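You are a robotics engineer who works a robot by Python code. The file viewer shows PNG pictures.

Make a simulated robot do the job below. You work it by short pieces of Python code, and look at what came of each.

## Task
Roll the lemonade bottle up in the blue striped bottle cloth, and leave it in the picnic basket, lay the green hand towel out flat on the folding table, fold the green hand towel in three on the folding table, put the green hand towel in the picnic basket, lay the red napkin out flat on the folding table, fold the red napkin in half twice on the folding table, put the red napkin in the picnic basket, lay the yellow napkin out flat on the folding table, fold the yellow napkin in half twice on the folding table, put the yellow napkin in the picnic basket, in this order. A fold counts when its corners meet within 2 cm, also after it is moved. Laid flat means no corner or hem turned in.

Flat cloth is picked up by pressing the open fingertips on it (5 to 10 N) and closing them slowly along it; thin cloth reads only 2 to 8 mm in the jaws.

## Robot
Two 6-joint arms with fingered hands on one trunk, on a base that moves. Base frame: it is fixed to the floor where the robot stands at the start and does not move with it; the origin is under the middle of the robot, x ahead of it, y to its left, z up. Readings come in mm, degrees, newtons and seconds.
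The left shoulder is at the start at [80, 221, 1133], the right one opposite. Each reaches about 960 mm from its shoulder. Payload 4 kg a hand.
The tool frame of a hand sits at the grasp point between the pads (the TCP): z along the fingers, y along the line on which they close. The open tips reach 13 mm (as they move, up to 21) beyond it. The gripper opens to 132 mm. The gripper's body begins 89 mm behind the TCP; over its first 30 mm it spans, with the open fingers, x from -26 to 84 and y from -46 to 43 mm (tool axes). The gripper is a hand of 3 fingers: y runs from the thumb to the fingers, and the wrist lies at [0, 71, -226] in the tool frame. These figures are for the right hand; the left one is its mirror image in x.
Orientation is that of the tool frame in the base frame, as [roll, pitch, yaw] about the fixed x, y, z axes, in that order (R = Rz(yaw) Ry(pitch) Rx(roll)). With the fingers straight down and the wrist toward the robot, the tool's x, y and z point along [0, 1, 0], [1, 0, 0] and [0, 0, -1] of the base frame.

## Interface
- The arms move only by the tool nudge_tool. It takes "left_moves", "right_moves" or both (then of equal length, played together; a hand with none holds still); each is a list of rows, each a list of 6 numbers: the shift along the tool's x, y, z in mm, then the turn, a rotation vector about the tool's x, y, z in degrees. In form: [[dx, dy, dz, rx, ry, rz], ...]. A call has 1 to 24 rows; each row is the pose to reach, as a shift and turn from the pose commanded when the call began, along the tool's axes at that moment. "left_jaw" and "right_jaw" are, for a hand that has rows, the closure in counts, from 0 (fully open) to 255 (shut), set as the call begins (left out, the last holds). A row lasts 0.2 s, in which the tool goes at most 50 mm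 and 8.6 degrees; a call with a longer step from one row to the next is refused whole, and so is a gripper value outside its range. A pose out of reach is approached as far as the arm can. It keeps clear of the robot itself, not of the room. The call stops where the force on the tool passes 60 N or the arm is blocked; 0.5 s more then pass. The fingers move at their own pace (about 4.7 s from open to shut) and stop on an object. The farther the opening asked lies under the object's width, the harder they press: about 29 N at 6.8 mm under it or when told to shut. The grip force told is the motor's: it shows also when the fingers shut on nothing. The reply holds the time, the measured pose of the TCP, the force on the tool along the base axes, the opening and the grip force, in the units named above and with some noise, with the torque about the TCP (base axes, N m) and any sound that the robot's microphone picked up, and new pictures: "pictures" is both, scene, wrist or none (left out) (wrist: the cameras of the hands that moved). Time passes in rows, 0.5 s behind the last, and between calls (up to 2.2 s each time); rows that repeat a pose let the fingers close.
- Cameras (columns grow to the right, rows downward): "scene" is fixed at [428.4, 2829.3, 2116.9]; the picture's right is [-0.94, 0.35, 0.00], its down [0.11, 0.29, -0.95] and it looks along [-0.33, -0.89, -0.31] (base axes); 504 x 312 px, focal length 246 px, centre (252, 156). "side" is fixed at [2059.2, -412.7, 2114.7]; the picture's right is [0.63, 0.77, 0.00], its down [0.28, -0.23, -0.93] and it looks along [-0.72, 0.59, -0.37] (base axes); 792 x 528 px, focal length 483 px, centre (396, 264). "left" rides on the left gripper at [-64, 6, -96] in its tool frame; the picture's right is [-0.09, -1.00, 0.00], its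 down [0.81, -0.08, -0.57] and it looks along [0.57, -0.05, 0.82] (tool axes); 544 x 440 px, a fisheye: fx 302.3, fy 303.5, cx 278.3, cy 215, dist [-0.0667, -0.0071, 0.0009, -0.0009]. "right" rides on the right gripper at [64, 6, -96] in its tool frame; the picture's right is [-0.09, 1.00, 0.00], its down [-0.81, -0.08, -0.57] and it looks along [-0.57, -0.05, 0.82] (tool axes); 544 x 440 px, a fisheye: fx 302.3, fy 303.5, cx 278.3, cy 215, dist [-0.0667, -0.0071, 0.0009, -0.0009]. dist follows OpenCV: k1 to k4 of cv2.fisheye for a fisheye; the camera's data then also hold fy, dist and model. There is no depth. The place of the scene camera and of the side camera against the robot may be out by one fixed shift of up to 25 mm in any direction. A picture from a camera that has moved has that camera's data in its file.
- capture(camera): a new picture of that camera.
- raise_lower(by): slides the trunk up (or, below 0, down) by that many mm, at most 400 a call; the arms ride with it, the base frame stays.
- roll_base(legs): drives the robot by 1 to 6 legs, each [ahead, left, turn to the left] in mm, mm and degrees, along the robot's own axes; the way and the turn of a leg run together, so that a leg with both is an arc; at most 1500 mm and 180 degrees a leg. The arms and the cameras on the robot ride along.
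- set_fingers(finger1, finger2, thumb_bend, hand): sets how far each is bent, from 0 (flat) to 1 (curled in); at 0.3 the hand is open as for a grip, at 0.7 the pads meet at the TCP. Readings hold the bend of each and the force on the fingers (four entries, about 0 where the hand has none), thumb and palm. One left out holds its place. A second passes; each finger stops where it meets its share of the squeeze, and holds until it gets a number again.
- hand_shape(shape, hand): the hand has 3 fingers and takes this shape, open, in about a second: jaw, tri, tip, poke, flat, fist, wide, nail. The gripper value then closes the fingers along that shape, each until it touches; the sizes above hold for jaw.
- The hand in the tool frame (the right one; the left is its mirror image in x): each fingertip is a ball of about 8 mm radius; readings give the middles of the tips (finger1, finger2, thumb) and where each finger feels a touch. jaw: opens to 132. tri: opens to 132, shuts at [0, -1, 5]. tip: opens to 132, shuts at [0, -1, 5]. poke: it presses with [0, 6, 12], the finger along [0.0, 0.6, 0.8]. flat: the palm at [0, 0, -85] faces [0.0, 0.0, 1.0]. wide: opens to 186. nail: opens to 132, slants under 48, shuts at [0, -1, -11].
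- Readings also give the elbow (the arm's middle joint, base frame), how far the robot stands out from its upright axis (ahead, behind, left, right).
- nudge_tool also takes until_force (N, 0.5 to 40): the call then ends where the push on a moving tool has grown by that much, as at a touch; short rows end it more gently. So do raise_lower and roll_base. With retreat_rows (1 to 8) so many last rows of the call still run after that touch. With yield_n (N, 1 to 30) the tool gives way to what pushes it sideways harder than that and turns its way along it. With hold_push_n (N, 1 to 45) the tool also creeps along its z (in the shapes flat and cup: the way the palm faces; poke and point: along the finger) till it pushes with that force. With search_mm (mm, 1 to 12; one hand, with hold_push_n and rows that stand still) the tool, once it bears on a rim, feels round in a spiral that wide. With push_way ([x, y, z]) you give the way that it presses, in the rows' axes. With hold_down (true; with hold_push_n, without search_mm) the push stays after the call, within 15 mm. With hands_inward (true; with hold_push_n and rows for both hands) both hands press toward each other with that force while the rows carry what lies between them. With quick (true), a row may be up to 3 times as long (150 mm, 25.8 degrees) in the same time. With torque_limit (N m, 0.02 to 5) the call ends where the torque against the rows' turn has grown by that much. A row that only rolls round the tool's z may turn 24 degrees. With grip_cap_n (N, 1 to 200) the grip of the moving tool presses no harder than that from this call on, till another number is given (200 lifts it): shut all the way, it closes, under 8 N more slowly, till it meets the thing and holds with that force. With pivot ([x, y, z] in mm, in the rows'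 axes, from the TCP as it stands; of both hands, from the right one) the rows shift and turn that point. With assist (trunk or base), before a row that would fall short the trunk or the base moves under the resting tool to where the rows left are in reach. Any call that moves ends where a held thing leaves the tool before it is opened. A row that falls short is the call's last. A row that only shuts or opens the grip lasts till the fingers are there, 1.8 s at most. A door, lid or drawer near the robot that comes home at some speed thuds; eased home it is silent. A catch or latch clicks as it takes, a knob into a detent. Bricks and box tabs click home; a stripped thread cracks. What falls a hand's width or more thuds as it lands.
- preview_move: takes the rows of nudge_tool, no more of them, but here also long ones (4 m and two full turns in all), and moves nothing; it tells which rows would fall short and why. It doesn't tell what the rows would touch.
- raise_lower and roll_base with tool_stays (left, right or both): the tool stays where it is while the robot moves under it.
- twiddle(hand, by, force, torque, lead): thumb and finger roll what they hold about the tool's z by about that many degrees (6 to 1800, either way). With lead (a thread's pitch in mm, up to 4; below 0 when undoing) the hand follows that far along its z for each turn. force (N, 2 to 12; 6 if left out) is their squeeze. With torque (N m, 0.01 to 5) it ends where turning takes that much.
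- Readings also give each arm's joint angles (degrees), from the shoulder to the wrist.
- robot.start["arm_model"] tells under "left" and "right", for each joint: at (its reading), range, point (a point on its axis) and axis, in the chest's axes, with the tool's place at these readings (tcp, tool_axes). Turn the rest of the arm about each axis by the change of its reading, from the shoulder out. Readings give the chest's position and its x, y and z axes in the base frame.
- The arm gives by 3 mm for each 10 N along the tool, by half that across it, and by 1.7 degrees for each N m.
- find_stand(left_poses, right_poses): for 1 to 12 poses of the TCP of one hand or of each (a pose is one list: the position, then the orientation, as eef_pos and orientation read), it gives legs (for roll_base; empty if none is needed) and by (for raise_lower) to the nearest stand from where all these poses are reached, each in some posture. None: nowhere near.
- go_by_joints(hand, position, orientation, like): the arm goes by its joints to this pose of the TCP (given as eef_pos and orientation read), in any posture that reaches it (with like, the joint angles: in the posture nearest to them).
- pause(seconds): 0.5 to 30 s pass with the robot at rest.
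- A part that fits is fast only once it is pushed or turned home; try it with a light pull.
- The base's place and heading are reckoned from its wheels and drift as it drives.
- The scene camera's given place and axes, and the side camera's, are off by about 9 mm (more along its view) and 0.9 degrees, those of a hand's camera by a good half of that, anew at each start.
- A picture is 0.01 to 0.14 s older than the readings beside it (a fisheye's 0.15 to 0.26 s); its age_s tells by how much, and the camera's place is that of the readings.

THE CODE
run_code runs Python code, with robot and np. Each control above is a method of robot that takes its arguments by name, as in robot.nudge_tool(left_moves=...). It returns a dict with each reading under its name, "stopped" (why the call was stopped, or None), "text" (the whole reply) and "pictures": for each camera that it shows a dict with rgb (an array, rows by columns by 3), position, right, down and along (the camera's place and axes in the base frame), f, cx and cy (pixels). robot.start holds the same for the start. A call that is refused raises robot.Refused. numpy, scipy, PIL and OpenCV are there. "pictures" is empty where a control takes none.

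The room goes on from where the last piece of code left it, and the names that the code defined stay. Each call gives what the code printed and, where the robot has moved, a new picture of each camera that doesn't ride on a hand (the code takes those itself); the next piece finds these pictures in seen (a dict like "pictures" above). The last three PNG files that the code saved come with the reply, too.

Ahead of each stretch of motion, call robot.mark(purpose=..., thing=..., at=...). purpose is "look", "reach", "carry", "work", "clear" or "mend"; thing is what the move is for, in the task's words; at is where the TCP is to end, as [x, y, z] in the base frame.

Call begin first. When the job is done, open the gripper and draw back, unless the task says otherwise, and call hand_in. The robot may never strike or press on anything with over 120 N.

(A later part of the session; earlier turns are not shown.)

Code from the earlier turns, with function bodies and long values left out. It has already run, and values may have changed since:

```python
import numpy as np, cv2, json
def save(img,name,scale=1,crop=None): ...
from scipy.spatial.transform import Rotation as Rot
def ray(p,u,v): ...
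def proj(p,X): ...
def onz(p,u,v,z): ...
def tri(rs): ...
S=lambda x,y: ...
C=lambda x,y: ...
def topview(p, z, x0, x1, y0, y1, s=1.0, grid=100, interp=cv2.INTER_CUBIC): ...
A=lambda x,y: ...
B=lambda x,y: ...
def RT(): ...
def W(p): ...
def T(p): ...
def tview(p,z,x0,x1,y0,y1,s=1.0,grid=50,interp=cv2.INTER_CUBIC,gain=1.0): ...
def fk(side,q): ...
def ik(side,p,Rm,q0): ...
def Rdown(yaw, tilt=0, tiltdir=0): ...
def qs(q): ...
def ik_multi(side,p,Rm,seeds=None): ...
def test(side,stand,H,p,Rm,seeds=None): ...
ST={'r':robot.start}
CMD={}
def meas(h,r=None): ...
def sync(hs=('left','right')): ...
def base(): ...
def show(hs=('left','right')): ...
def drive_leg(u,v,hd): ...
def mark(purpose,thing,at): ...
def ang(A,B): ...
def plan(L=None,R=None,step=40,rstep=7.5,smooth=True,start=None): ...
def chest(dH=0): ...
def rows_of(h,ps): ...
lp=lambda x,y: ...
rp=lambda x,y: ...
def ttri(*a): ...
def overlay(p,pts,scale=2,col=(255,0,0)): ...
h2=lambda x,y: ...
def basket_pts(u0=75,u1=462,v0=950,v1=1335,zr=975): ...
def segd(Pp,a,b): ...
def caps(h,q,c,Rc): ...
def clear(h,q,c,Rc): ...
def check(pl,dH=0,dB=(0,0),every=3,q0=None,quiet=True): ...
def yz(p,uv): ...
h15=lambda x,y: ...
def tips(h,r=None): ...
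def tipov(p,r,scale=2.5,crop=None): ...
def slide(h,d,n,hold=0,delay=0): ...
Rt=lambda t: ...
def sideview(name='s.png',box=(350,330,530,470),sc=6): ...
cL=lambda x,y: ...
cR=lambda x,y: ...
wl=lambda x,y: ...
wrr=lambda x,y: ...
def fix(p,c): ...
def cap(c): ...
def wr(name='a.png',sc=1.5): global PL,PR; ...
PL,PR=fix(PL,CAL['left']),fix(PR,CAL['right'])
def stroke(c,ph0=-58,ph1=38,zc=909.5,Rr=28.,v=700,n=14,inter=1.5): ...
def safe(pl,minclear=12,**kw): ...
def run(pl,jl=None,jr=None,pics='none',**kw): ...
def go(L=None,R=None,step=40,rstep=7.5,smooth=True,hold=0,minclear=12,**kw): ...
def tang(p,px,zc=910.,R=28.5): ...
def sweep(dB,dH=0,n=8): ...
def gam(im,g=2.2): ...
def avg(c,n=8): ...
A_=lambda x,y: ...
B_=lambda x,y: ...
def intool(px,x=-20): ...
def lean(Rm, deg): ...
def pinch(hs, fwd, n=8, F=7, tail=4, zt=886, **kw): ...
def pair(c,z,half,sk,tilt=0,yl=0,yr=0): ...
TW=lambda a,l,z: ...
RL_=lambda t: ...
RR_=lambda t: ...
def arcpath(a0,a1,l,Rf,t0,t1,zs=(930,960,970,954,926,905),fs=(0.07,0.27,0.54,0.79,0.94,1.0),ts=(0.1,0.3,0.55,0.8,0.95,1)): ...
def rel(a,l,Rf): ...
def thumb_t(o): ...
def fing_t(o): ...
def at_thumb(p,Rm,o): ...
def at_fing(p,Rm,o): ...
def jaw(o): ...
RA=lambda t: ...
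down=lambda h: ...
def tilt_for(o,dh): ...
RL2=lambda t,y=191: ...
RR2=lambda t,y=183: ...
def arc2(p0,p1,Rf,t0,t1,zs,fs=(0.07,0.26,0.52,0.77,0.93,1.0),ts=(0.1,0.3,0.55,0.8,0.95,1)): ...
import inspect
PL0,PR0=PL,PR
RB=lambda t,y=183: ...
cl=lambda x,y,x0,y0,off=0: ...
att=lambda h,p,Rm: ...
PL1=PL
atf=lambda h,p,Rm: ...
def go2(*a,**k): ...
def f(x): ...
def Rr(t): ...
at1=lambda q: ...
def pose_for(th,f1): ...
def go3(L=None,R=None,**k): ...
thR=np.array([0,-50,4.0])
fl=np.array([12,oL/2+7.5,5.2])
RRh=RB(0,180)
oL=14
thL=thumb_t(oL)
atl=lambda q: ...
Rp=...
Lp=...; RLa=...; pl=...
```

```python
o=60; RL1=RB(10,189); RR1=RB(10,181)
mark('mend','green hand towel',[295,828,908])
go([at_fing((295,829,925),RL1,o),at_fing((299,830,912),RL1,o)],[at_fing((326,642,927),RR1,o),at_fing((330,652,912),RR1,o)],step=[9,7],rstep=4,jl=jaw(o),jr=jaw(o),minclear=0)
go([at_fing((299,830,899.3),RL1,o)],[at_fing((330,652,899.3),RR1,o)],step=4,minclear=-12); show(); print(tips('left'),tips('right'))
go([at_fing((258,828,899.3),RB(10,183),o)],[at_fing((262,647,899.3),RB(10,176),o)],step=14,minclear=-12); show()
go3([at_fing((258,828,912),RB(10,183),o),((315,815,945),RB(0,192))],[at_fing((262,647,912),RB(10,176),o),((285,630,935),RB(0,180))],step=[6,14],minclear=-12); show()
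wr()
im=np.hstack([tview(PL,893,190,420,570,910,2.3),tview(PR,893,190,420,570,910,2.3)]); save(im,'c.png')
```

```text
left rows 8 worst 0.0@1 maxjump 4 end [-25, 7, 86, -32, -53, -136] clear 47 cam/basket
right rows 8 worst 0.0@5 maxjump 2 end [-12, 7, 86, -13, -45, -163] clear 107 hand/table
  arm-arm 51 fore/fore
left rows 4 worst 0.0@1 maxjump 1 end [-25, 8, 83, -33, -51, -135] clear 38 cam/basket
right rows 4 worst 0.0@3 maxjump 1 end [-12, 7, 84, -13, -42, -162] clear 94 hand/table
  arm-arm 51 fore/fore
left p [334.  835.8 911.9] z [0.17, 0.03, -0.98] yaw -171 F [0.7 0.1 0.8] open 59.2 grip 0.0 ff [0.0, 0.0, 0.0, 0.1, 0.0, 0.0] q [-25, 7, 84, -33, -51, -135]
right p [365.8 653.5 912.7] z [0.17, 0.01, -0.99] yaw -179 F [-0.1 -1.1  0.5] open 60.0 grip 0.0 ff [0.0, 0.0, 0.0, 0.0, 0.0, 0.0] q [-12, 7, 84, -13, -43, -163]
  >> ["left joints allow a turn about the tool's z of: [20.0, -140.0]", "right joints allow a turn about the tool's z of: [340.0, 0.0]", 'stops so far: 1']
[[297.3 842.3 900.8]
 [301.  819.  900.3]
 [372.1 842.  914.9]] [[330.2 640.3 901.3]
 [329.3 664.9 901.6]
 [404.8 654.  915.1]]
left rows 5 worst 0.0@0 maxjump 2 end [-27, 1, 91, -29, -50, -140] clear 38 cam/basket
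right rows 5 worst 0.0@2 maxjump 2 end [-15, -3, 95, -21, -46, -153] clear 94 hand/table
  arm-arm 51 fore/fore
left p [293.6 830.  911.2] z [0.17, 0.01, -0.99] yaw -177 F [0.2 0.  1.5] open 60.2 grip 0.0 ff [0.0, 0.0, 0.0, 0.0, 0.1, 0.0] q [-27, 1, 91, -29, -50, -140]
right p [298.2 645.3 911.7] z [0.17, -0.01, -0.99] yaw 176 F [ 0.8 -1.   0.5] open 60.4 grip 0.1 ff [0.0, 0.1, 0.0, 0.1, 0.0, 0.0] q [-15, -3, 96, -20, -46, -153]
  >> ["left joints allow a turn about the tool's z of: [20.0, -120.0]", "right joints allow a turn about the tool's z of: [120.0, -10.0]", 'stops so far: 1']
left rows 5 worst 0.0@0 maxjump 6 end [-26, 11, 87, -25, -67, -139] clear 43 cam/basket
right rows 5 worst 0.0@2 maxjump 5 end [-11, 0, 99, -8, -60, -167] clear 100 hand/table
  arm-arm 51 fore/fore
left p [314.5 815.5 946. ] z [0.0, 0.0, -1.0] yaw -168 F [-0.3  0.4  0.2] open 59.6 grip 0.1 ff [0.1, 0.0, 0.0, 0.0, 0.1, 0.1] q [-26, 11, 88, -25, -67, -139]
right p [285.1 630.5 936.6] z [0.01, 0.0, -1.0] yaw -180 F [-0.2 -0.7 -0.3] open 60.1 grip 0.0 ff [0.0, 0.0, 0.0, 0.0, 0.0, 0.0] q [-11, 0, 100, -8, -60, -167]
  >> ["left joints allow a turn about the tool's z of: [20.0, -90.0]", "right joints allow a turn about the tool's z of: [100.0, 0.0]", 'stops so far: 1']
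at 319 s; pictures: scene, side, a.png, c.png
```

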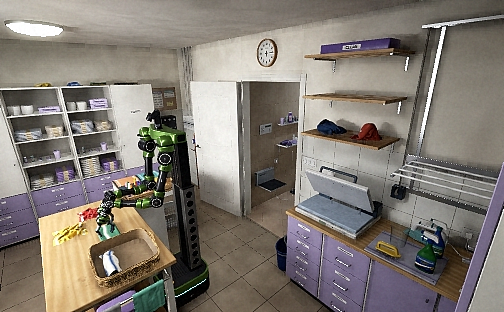

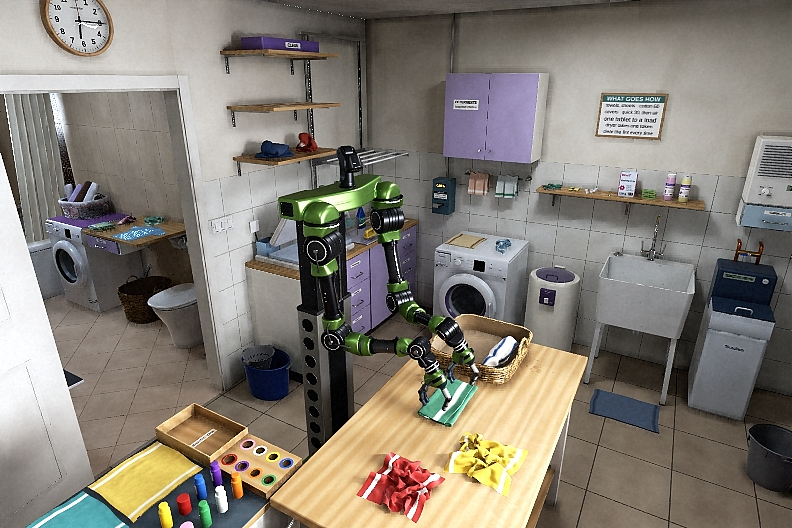

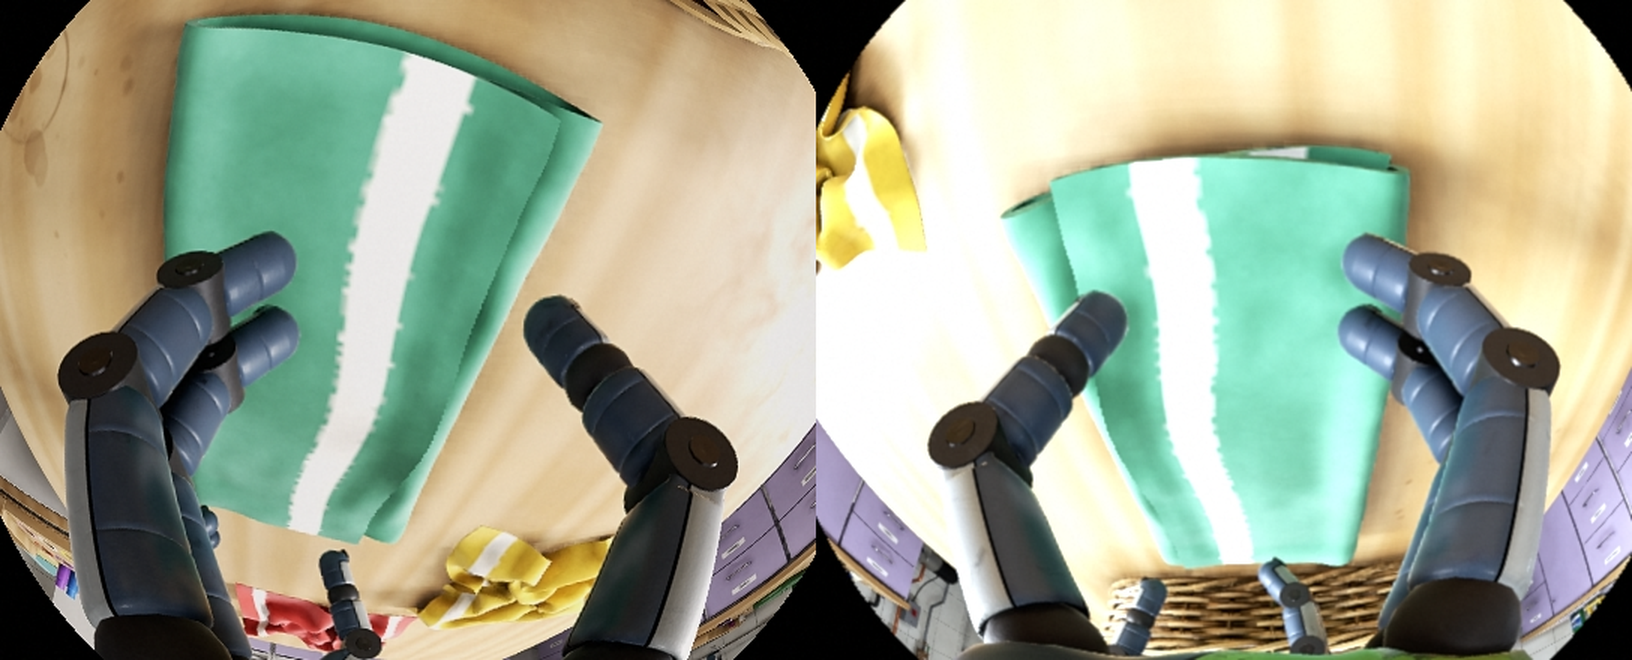

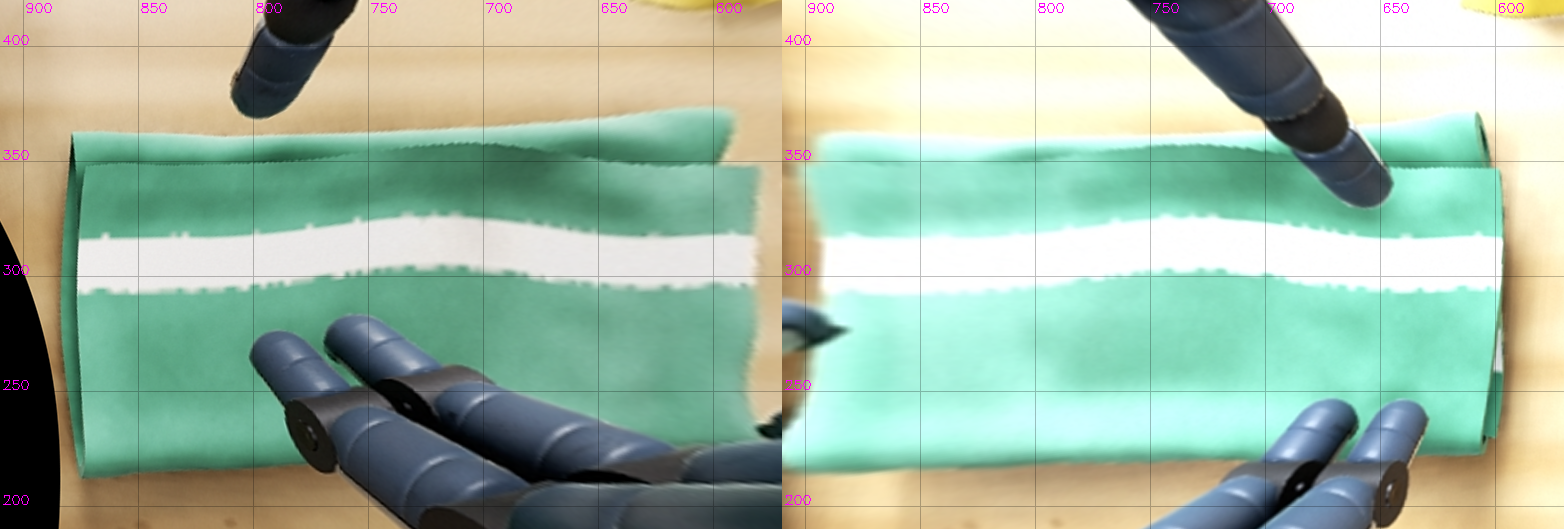

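```python
im=np.hstack([gam(tview(PL1,889,240,420,850,900,6,grid=10),1.0),gam(tview(PL0,889,170,350,850,900,6,grid=10),1.0),tview(PL,889,200,380,850,900,6,grid=10),tview(PR,889,200,380,580,630,6,grid=10)]); save(im,'c.png')
```

```text
at 319 s; pictures: c.png
```

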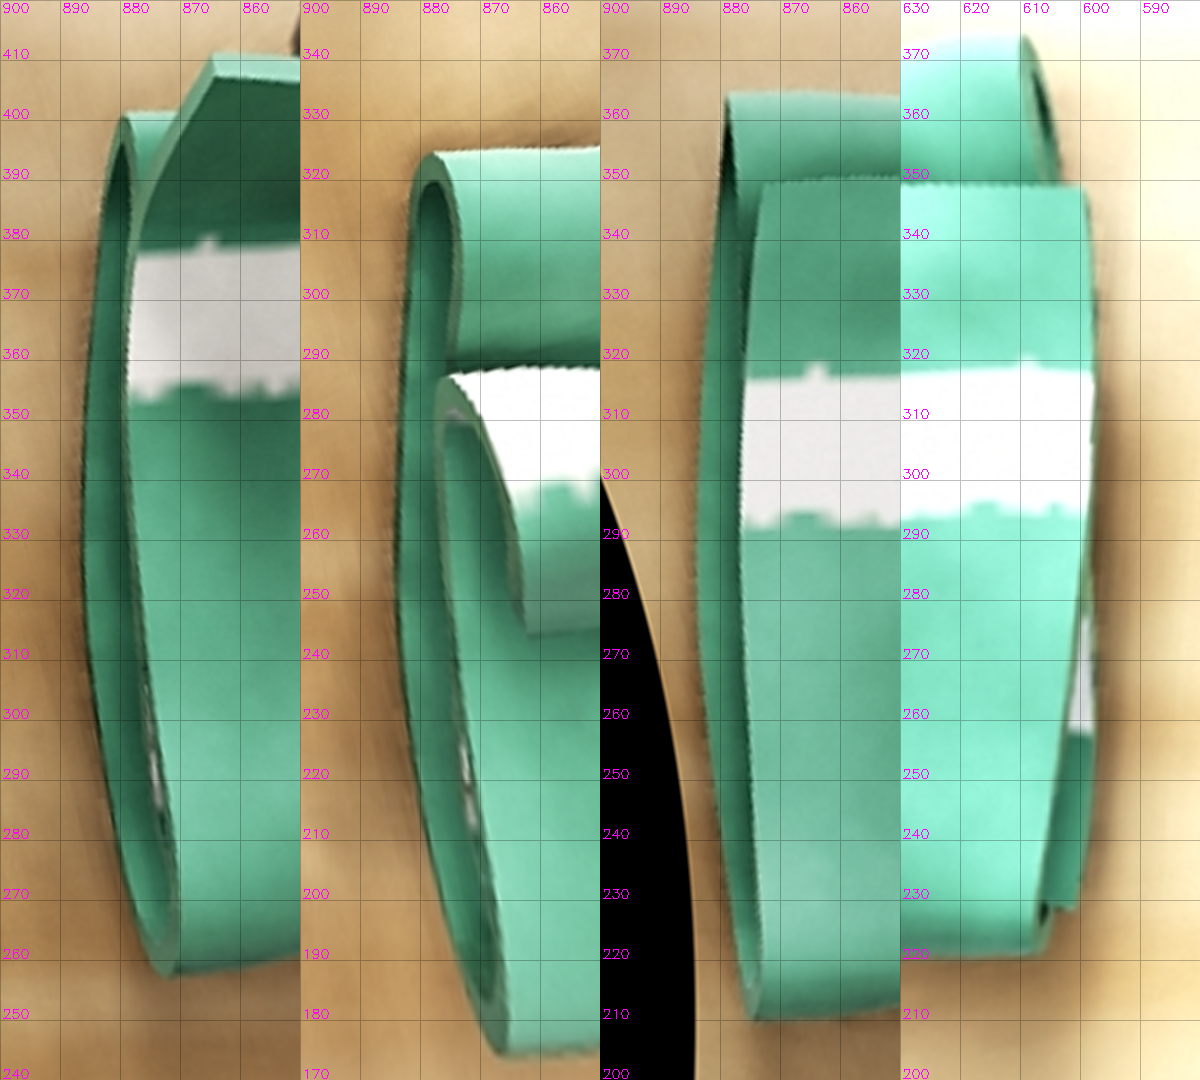

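```python
thR=np.array([0,-45,4.0]); RRh=RB(0.5,180)
RLa=Rot.from_euler('y',8,degrees=True).as_matrix()@Rdown(268,44,268)
Lp=[((345,750,950),Rdown(228,18,250)),atl((361,655,922)),atl((359,627,910))]
Rp=[(np.array((320,626,927.))-RRh@thR,RRh),(np.array((317,624,917.))-RRh@thR,RRh),(np.array((317,624,914.))-RRh@thR,RRh)]
pl=plan(Lp,Rp,[25,20,8],7.5); check(pl)
r=robot.preview_move(left_moves=rows_of('left',pl['left']),right_moves=rows_of('right',pl['right'])); print(r['text'])
```

```text
left rows 16 worst 9.2@15 maxjump 13 end [-27, 52, 12, 7, -69, -68] clear 79 hand/table
right rows 16 worst 0.0@2 maxjump 0 end [-10, -2, 99, -8, -56, -167] clear 103 hand/table
  arm-arm 9 cam/hand
left hand would fall short: row 14, 15, 16 (row 14: the arm is stretched; short by 4.0 mm and 0.0 degrees; the last pose is in reach with the trunk moved by -150.0 mm; with assist the robot looks for a place from which the rows are in reach)
left fingertips at the last pose, as now bent (base frame): [[1036.0, 682.0, 948.0], [1058.0, 689.0, 944.0], [1022.0, 737.0, 894.0]]
right fingertips at the last pose, as now bent (base frame): [[919.0, 664.0, 913.0], [910.0, 686.0, 913.0], [987.0, 702.0, 915.0]]
at 319 s; pictures: scene, side
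```

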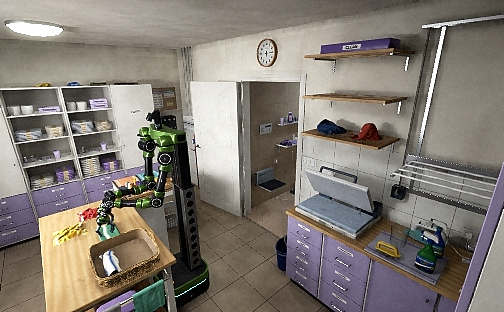

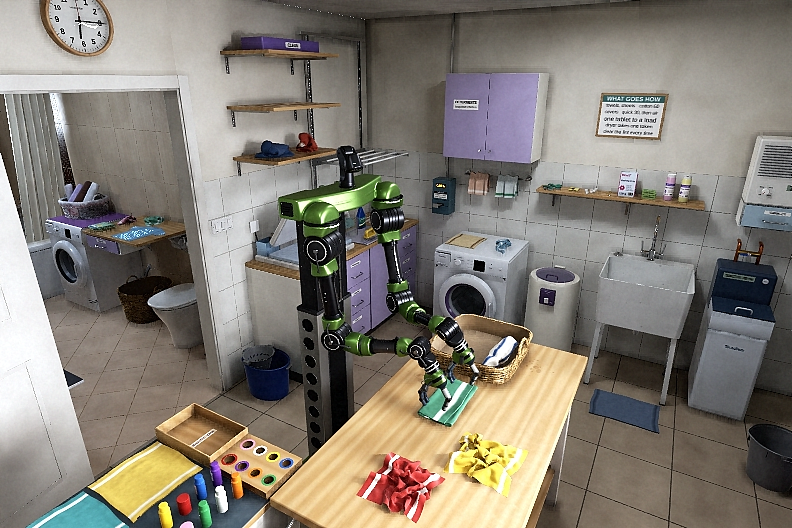

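```python
check(pl,dH=-80)
mark('mend','green hand towel',[357,612,915])
ST['r']=robot.raise_lower(by=-80,tool_stays='both'); sync(); show()
ST['r']=robot.set_fingers(finger1=0.68,finger2=0.68,thumb_bend=0.48,hand='right'); print(ST['r']['right_fingertips'])
pl=plan(Lp,Rp,[25,20,8],7.5); safe(pl,10)
r=robot.preview_move(left_moves=rows_of('left',pl['left']),right_moves=rows_of('right',pl['right'])); print(r['text'])
if 'short' not in r['text']:
    run(pl,jl=jaw(oL)); show(); print(tips('left'),tips('right')); wr(); sideview()
```

```text
left rows 16 worst 0.0@11 maxjump 15 end [-27, 43, 44, 7, -92, -66] clear 68 elbow/basket
right rows 16 worst 0.0@3 maxjump 13 end [-10, -1, 110, -7, -70, -169] clear 103 hand/table
  arm-arm 11 cam/hand
left p [314.6 815.  945.9] z [0.0, 0.0, -1.0] yaw -168 F [-0.3 -0.2 -0.1] open 59.6 grip 0.0 ff [0.1, 0.0, 0.0, 0.0, 0.0, 0.0] q [-26, 13, 98, -24, -79, -144]
right p [285.5 630.8 936.6] z [0.01, 0.0, -1.0] yaw -180 F [0.  0.1 0. ] open 60.1 grip 0.0 ff [0.0, 0.1, 0.1, 0.1, 0.0, 0.2] q [-11, 2, 111, -8, -73, -169]
  >> ['stops so far: 1']
[[11.5, 12.0, 5.9], [-11.7, 12.2, 5.3], [-0.1, -45.2, 4.6]]
left rows 16 worst 0.0@11 maxjump 7 end [-27, 43, 44, 7, -92, -66] clear 69 elbow/basket
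right rows 16 worst 0.0@2 maxjump 0 end [-10, -1, 110, -7, -69, -169] clear 103 hand/table
  arm-arm 11 cam/hand
every row is in reach
left fingertips at the last pose, as now bent (base frame): [[1035.0, 682.0, 947.0], [1058.0, 689.0, 943.0], [1022.0, 737.0, 893.0]]
right fingertips at the last pose, as now bent (base frame): [[943.0, 672.0, 911.0], [934.0, 695.0, 911.0], [992.0, 703.0, 913.0]]
left p [360.3 618.4 922.7] z [-0.13, -0.69, -0.71] yaw -84 F [-1.4  1.6 -0.2] open 13.6 grip 0.1 ff [0.0, 0.0, 0.1, 0.0, 0.0, 0.1] q [-27, 42, 45, 7, -93, -66]
right p [271.9 623.1 917.3] z [0.01, 0.0, -1.0] yaw -180 F [-0.4 -0.4  0.3] open 42.4 grip 0.0 ff [0.0, 0.0, 0.1, 0.1, 0.0, 0.0] q [-10, -1, 111, -7, -70, -169]
  >> ["left joints allow a turn about the tool's z of: [100.0, -20.0]", "right joints allow a turn about the tool's z of: [90.0, 0.0]", 'stops so far: 1']
[[349.2 603.8 931.4]
 [372.  604.  927.3]
 [358.7 627.1 908.7]] [[260.8 611.5 911.5]
 [259.8 634.5 912.5]
 [317.1 623.2 912.9]]
at 326 s; pictures: scene, side, a.png, s.png
```

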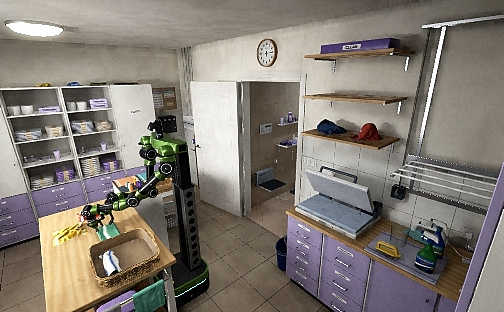

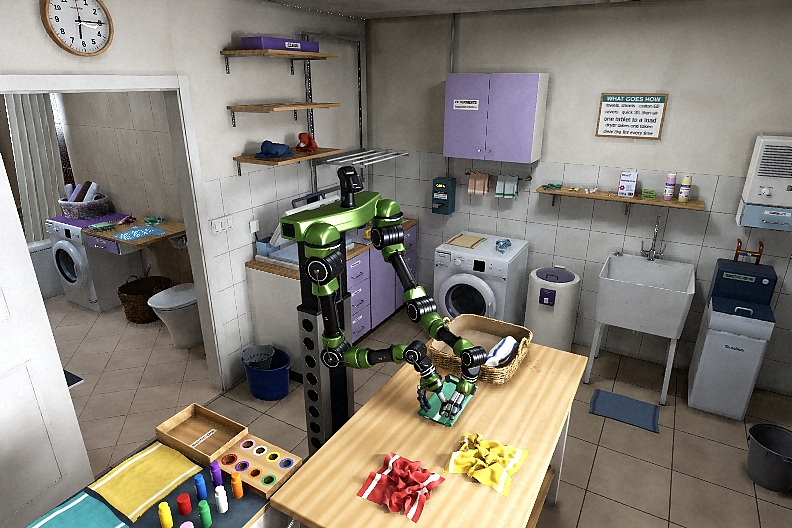

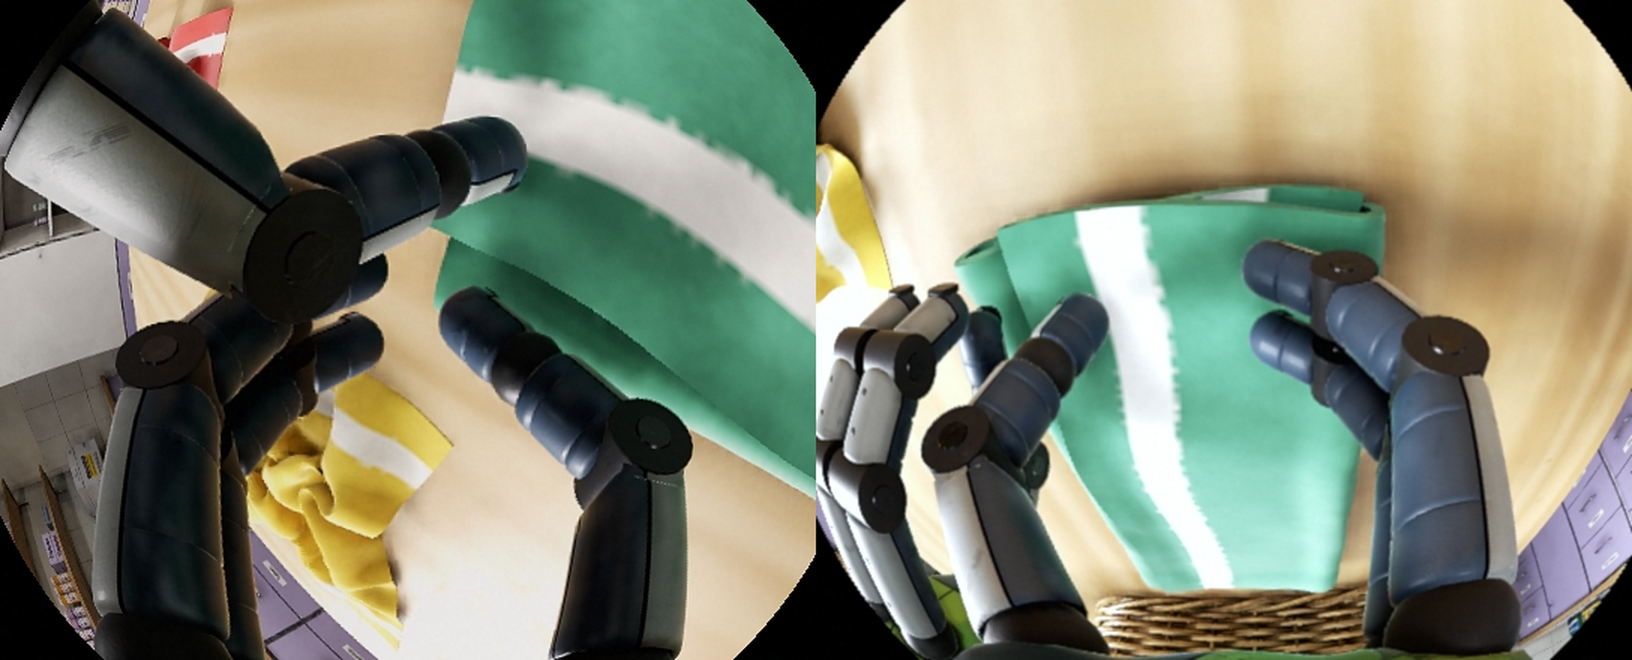

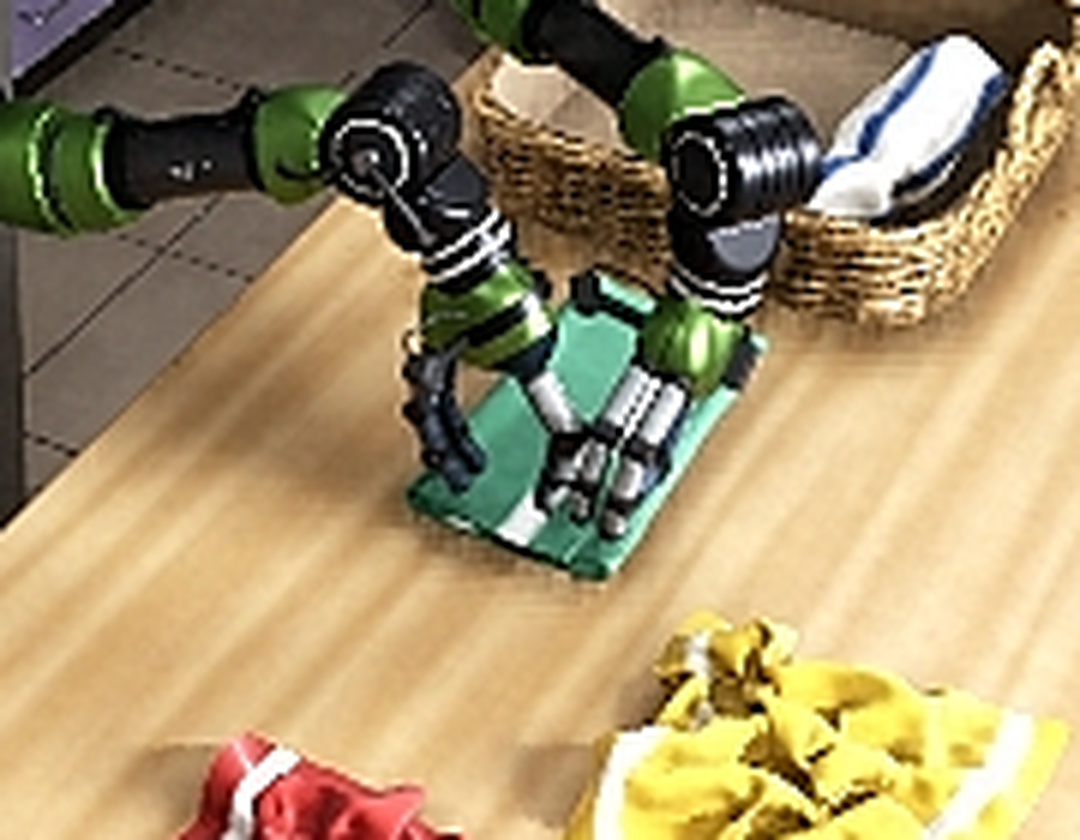

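```python
thL=np.array([0,-36,4.0]); atl=lambda q:(np.array(q,float)-RLa@thL,RLa)
mark('mend','green hand towel',[360,603,924])
go(L=[atl((359,626,909))],step=10)
ST['r']=robot.set_fingers(thumb_bend=0.535,hand='left'); print(ST['r']['left_fingertips'],tips('left'))
thL=np.array(ST['r']['left_fingertips'][2])
go(L=[atl((359,626,886))],step=3,until_force=3.5,minclear=-14); show(['left']); print(tips('left'))
RRh=RB(1.2,180); thR=np.array(ST['r']['right_fingertips'][2])
go(R=[(np.array((317,624,890.))-RRh@thR,RRh)],step=3,until_force=4,minclear=-14); show(); print(tips('left'),tips('right'))
wr()
```

```text
left rows 3 worst 0.0@2 maxjump 1 end [-28, 44, 43, 7, -93, -64] clear 79 hand/table
  arm-arm -2 cam/hand
Traceback (most recent call last):
  File "code117", line 3, in <module>
    go(L=[atl((359,626,909))],step=10)
    ~~^^^^^^^^^^^^^^^^^^^^^^^^^^^^^^^^
  File "code32", line 33, in go
    return run(safe(pl,minclear),**kw)
               ~~~~^^^^^^^^^^^^^
  File "code32", line 12, in safe
    if 'arm-arm' in w and float(w[1])<0: raise RuntimeError('arms too close')
                                         ^^^^^^^^^^^^^^^^^^^^^^^^^^^^^^^^^^^^
RuntimeError: arms too close
at 326 s; pictures: none, as the robot has not moved
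```

```python
RLa=Rot.from_euler('y',6,degrees=True).as_matrix()@Rdown(255,44,258)
go(L=[atl((359,626,909))],step=10,rstep=4)
ST['r']=robot.set_fingers(thumb_bend=0.535,hand='left'); print(ST['r']['left_fingertips'],tips('left'))
thL=np.array(ST['r']['left_fingertips'][2])
go(L=[atl((359,626,886))],step=3,until_force=3.5,minclear=-14); show(['left']); print(tips('left'))
RRh=RB(1.2,180); thR=np.array(ST['r']['right_fingertips'][2])
wr()
```

```text
left rows 4 worst 0.0@0 maxjump 3 end [-28, 44, 43, 6, -90, -77] clear 78 hand/table
  arm-arm 12 cam/hand
[[-11.7, 15.7, 5.3], [11.5, 14.4, 5.2], [-0.2, -37.2, 4.6]] [[340.2 592.9 945.2]
 [362.8 588.1 942.7]
 [358.1 627.2 907.3]]
left rows 8 worst 0.0@5 maxjump 2 end [-28, 46, 36, 6, -85, -77] clear 66 hand/table
  arm-arm 12 cam/hand
STOPPED stopped in row 8 (left hand): the force on the tool changed by as much as was asked; the commanded pose now lies on the row's line, as far along as the tool got
left p [355.3 604.1 922.6] z [-0.22, -0.68, -0.7] yaw -100 F [-1.7  2.7  1.6] open 36.4 grip 0.0 ff [0.0, 0.1, 0.1, 0.0, 0.1, 0.0] q [-28, 45, 40, 6, -87, -77]
  >> ["left joints allow a turn about the tool's z of: [90.0, -10.0]", 'stops so far: 1', "stopped in row 8 (left hand): the force on the tool changed by as much as was asked; the commanded pose now lies on the row's line, as far along as the tool got"]
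[[340.9 592.5 930.8]
 [363.5 587.8 928.4]
 [359.  625.4 894.7]]
at 330 s; pictures: scene, side, a.png
```

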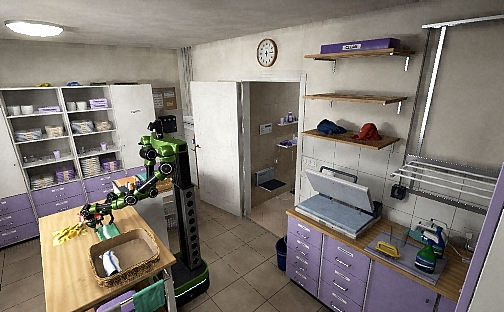

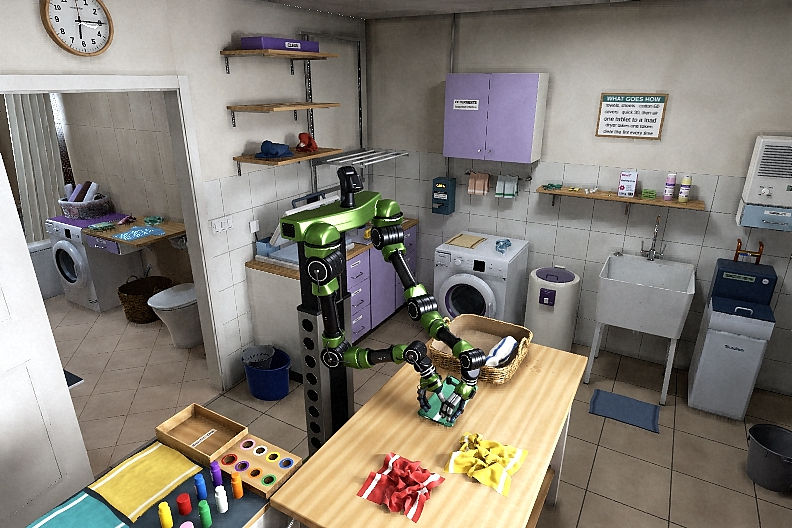

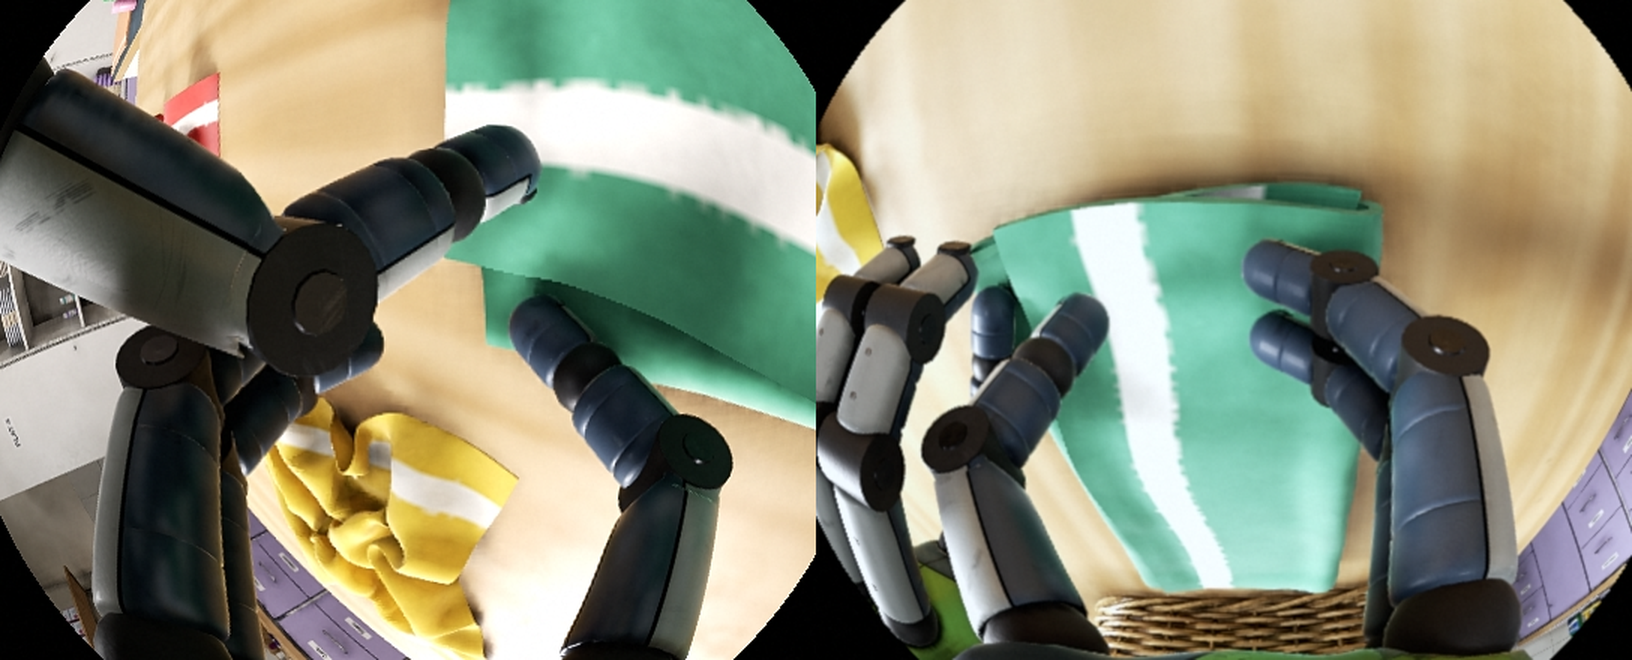

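```python
sync(['left'])
mark('mend','green hand towel',[272,624,904])
pL,_=CMD['left']
go([(pL-[0,0,2.2],RLa)],[(np.array((317,624,899.6))-RRh@thR,RRh)],step=3.5,minclear=-14,hold=1); show(); print(tips('left'),tips('right'))
ST['r']=robot.set_fingers(thumb_bend=0.64,hand='right'); show(); print(tips('right'))
wr()
```

```text
left rows 6 worst 0.0@2 maxjump 1 end [-28, 45, 38, 6, -86, -77] clear 71 hand/table
right rows 6 worst 0.0@0 maxjump 1 end [-10, -2, 109, -8, -66, -169] clear 88 hand/table
  arm-arm 12 cam/hand
left p [354.5 604.7 921.4] z [-0.22, -0.68, -0.7] yaw -101 F [-1.4  3.1  2.9] open 35.8 grip 0.1 ff [0.1, 0.1, 0.1, 0.0, 0.0, 0.0] q [-28, 45, 40, 6, -87, -78]
right p [271.4 623.2 904.5] z [0.02, 0.0, -1.0] yaw 180 F [-0.2 -1.4  3.4] open 42.2 grip 0.0 ff [0.0, 0.1, 0.1, 0.0, 0.0, 0.1] q [-10, -2, 109, -8, -67, -169]
  >> ["left joints allow a turn about the tool's z of: [90.0, -10.0]", "right joints allow a turn about the tool's z of: [70.0, 0.0]", 'stops so far: 1']
[[340.  593.2 929.6]
 [362.6 588.4 927.3]
 [358.6 625.9 893.5]] [[260.4 611.7 898.6]
 [260.7 635.2 899.9]
 [316.7 623.4 900.6]]
left p [354.6 604.7 921.4] z [-0.22, -0.68, -0.7] yaw -101 F [-1.6  2.8  2.8] open 35.8 grip 0.0 ff [0.0, 0.1, 0.1, 0.0, 0.0, 0.1] q [-28, 45, 39, 6, -87, -78]
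right p [271.6 623.3 904.4] z [0.02, 0.0, -1.0] yaw 180 F [ 0.2 -1.5  3.4] open 18.6 grip 0.2 ff [0.0, 0.0, 0.0, 0.0, 0.0, 0.0] q [-10, -2, 109, -8, -67, -169]
  >> ['stops so far: 1']
[[260.6 611.7 898.5]
 [260.8 635.2 899.8]
 [292.2 623.6 900.9]]
at 333 s; pictures: scene, side, a.png
```

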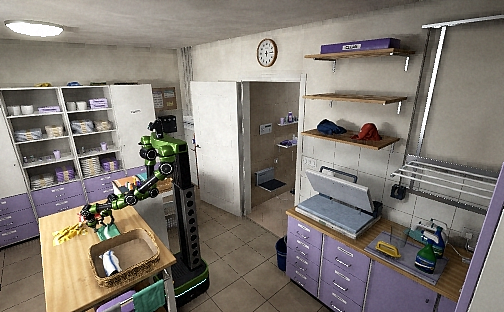

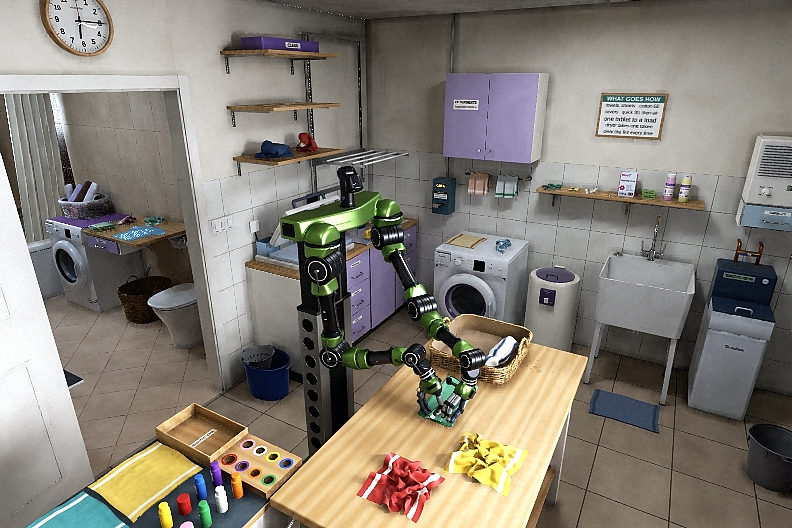

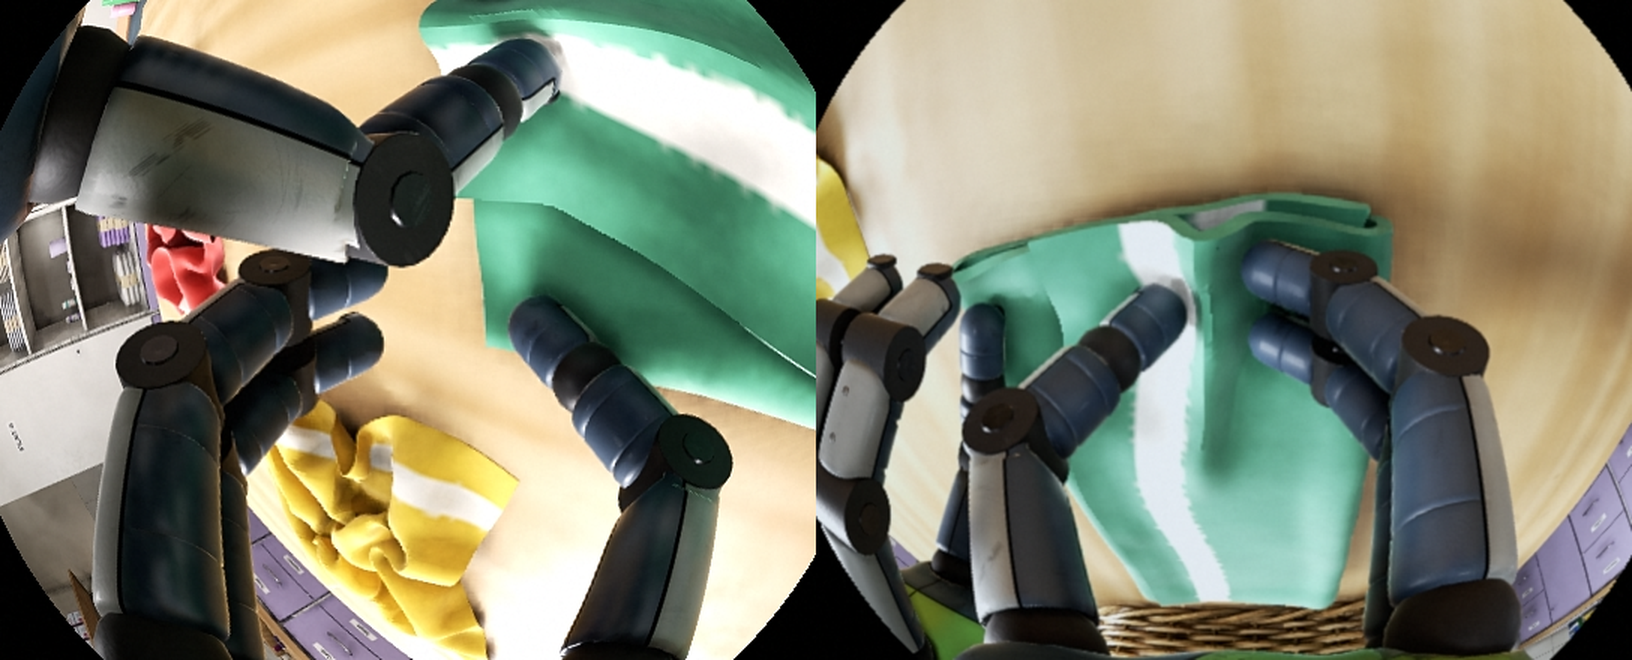

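```python
ST['r']=robot.set_fingers(thumb_bend=0.82,hand='right'); show(['right']); print(tips('right'))
wr('b.png'); sync(['right']); p,_=CMD['right']
mark('mend','green hand towel',p+[17,4,6])
go(R=[(p+[0,0,5],RRh),(p+[17,4,6],RRh)],step=[3,5],minclear=-14); show(); print(tips('right'))
wr()
save(tview(PR,893,190,400,570,750,3.5),'c.png')
```

```text
right p [272.4 623.5 904.7] z [0.02, 0.0, -1.0] yaw 180 F [ 2.2 -1.3  3.3] open 5.4 grip 0.1 ff [0.1, 0.0, 0.0, 0.0, 0.1, 0.0] q [-10, -2, 109, -8, -67, -169]
  >> ['stops so far: 1']
[[257.9 611.7 898.4]
 [258.7 635.6 898.7]
 [273.5 622.8 904.8]]
right rows 6 worst 0.0@1 maxjump 1 end [-10, 1, 107, -8, -67, -169] clear 93 hand/table
  arm-arm 2 cam/hand
left p [354.7 604.7 921.3] z [-0.22, -0.68, -0.7] yaw -101 F [-1.7  2.8  2.9] open 35.8 grip 0.1 ff [0.0, 0.1, 0.0, 0.0, 0.0, 0.0] q [-28, 45, 40, 6, -87, -78]
right p [287.9 627.1 909.4] z [0.02, -0.0, -1.0] yaw -180 F [-0.6 -0.7  0. ] open 5.4 grip 0.1 ff [0.0, 0.0, 0.0, 0.0, 0.0, 0.0] q [-11, 0, 107, -8, -67, -169]
  >> ["right joints allow a turn about the tool's z of: [60.0, 0.0]", 'stops so far: 1']
[[272.4 614.6 901.8]
 [271.7 639.5 902.3]
 [286.  626.7 911.8]]
at 335 s; pictures: scene, side, b.png, a.png, c.png
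```

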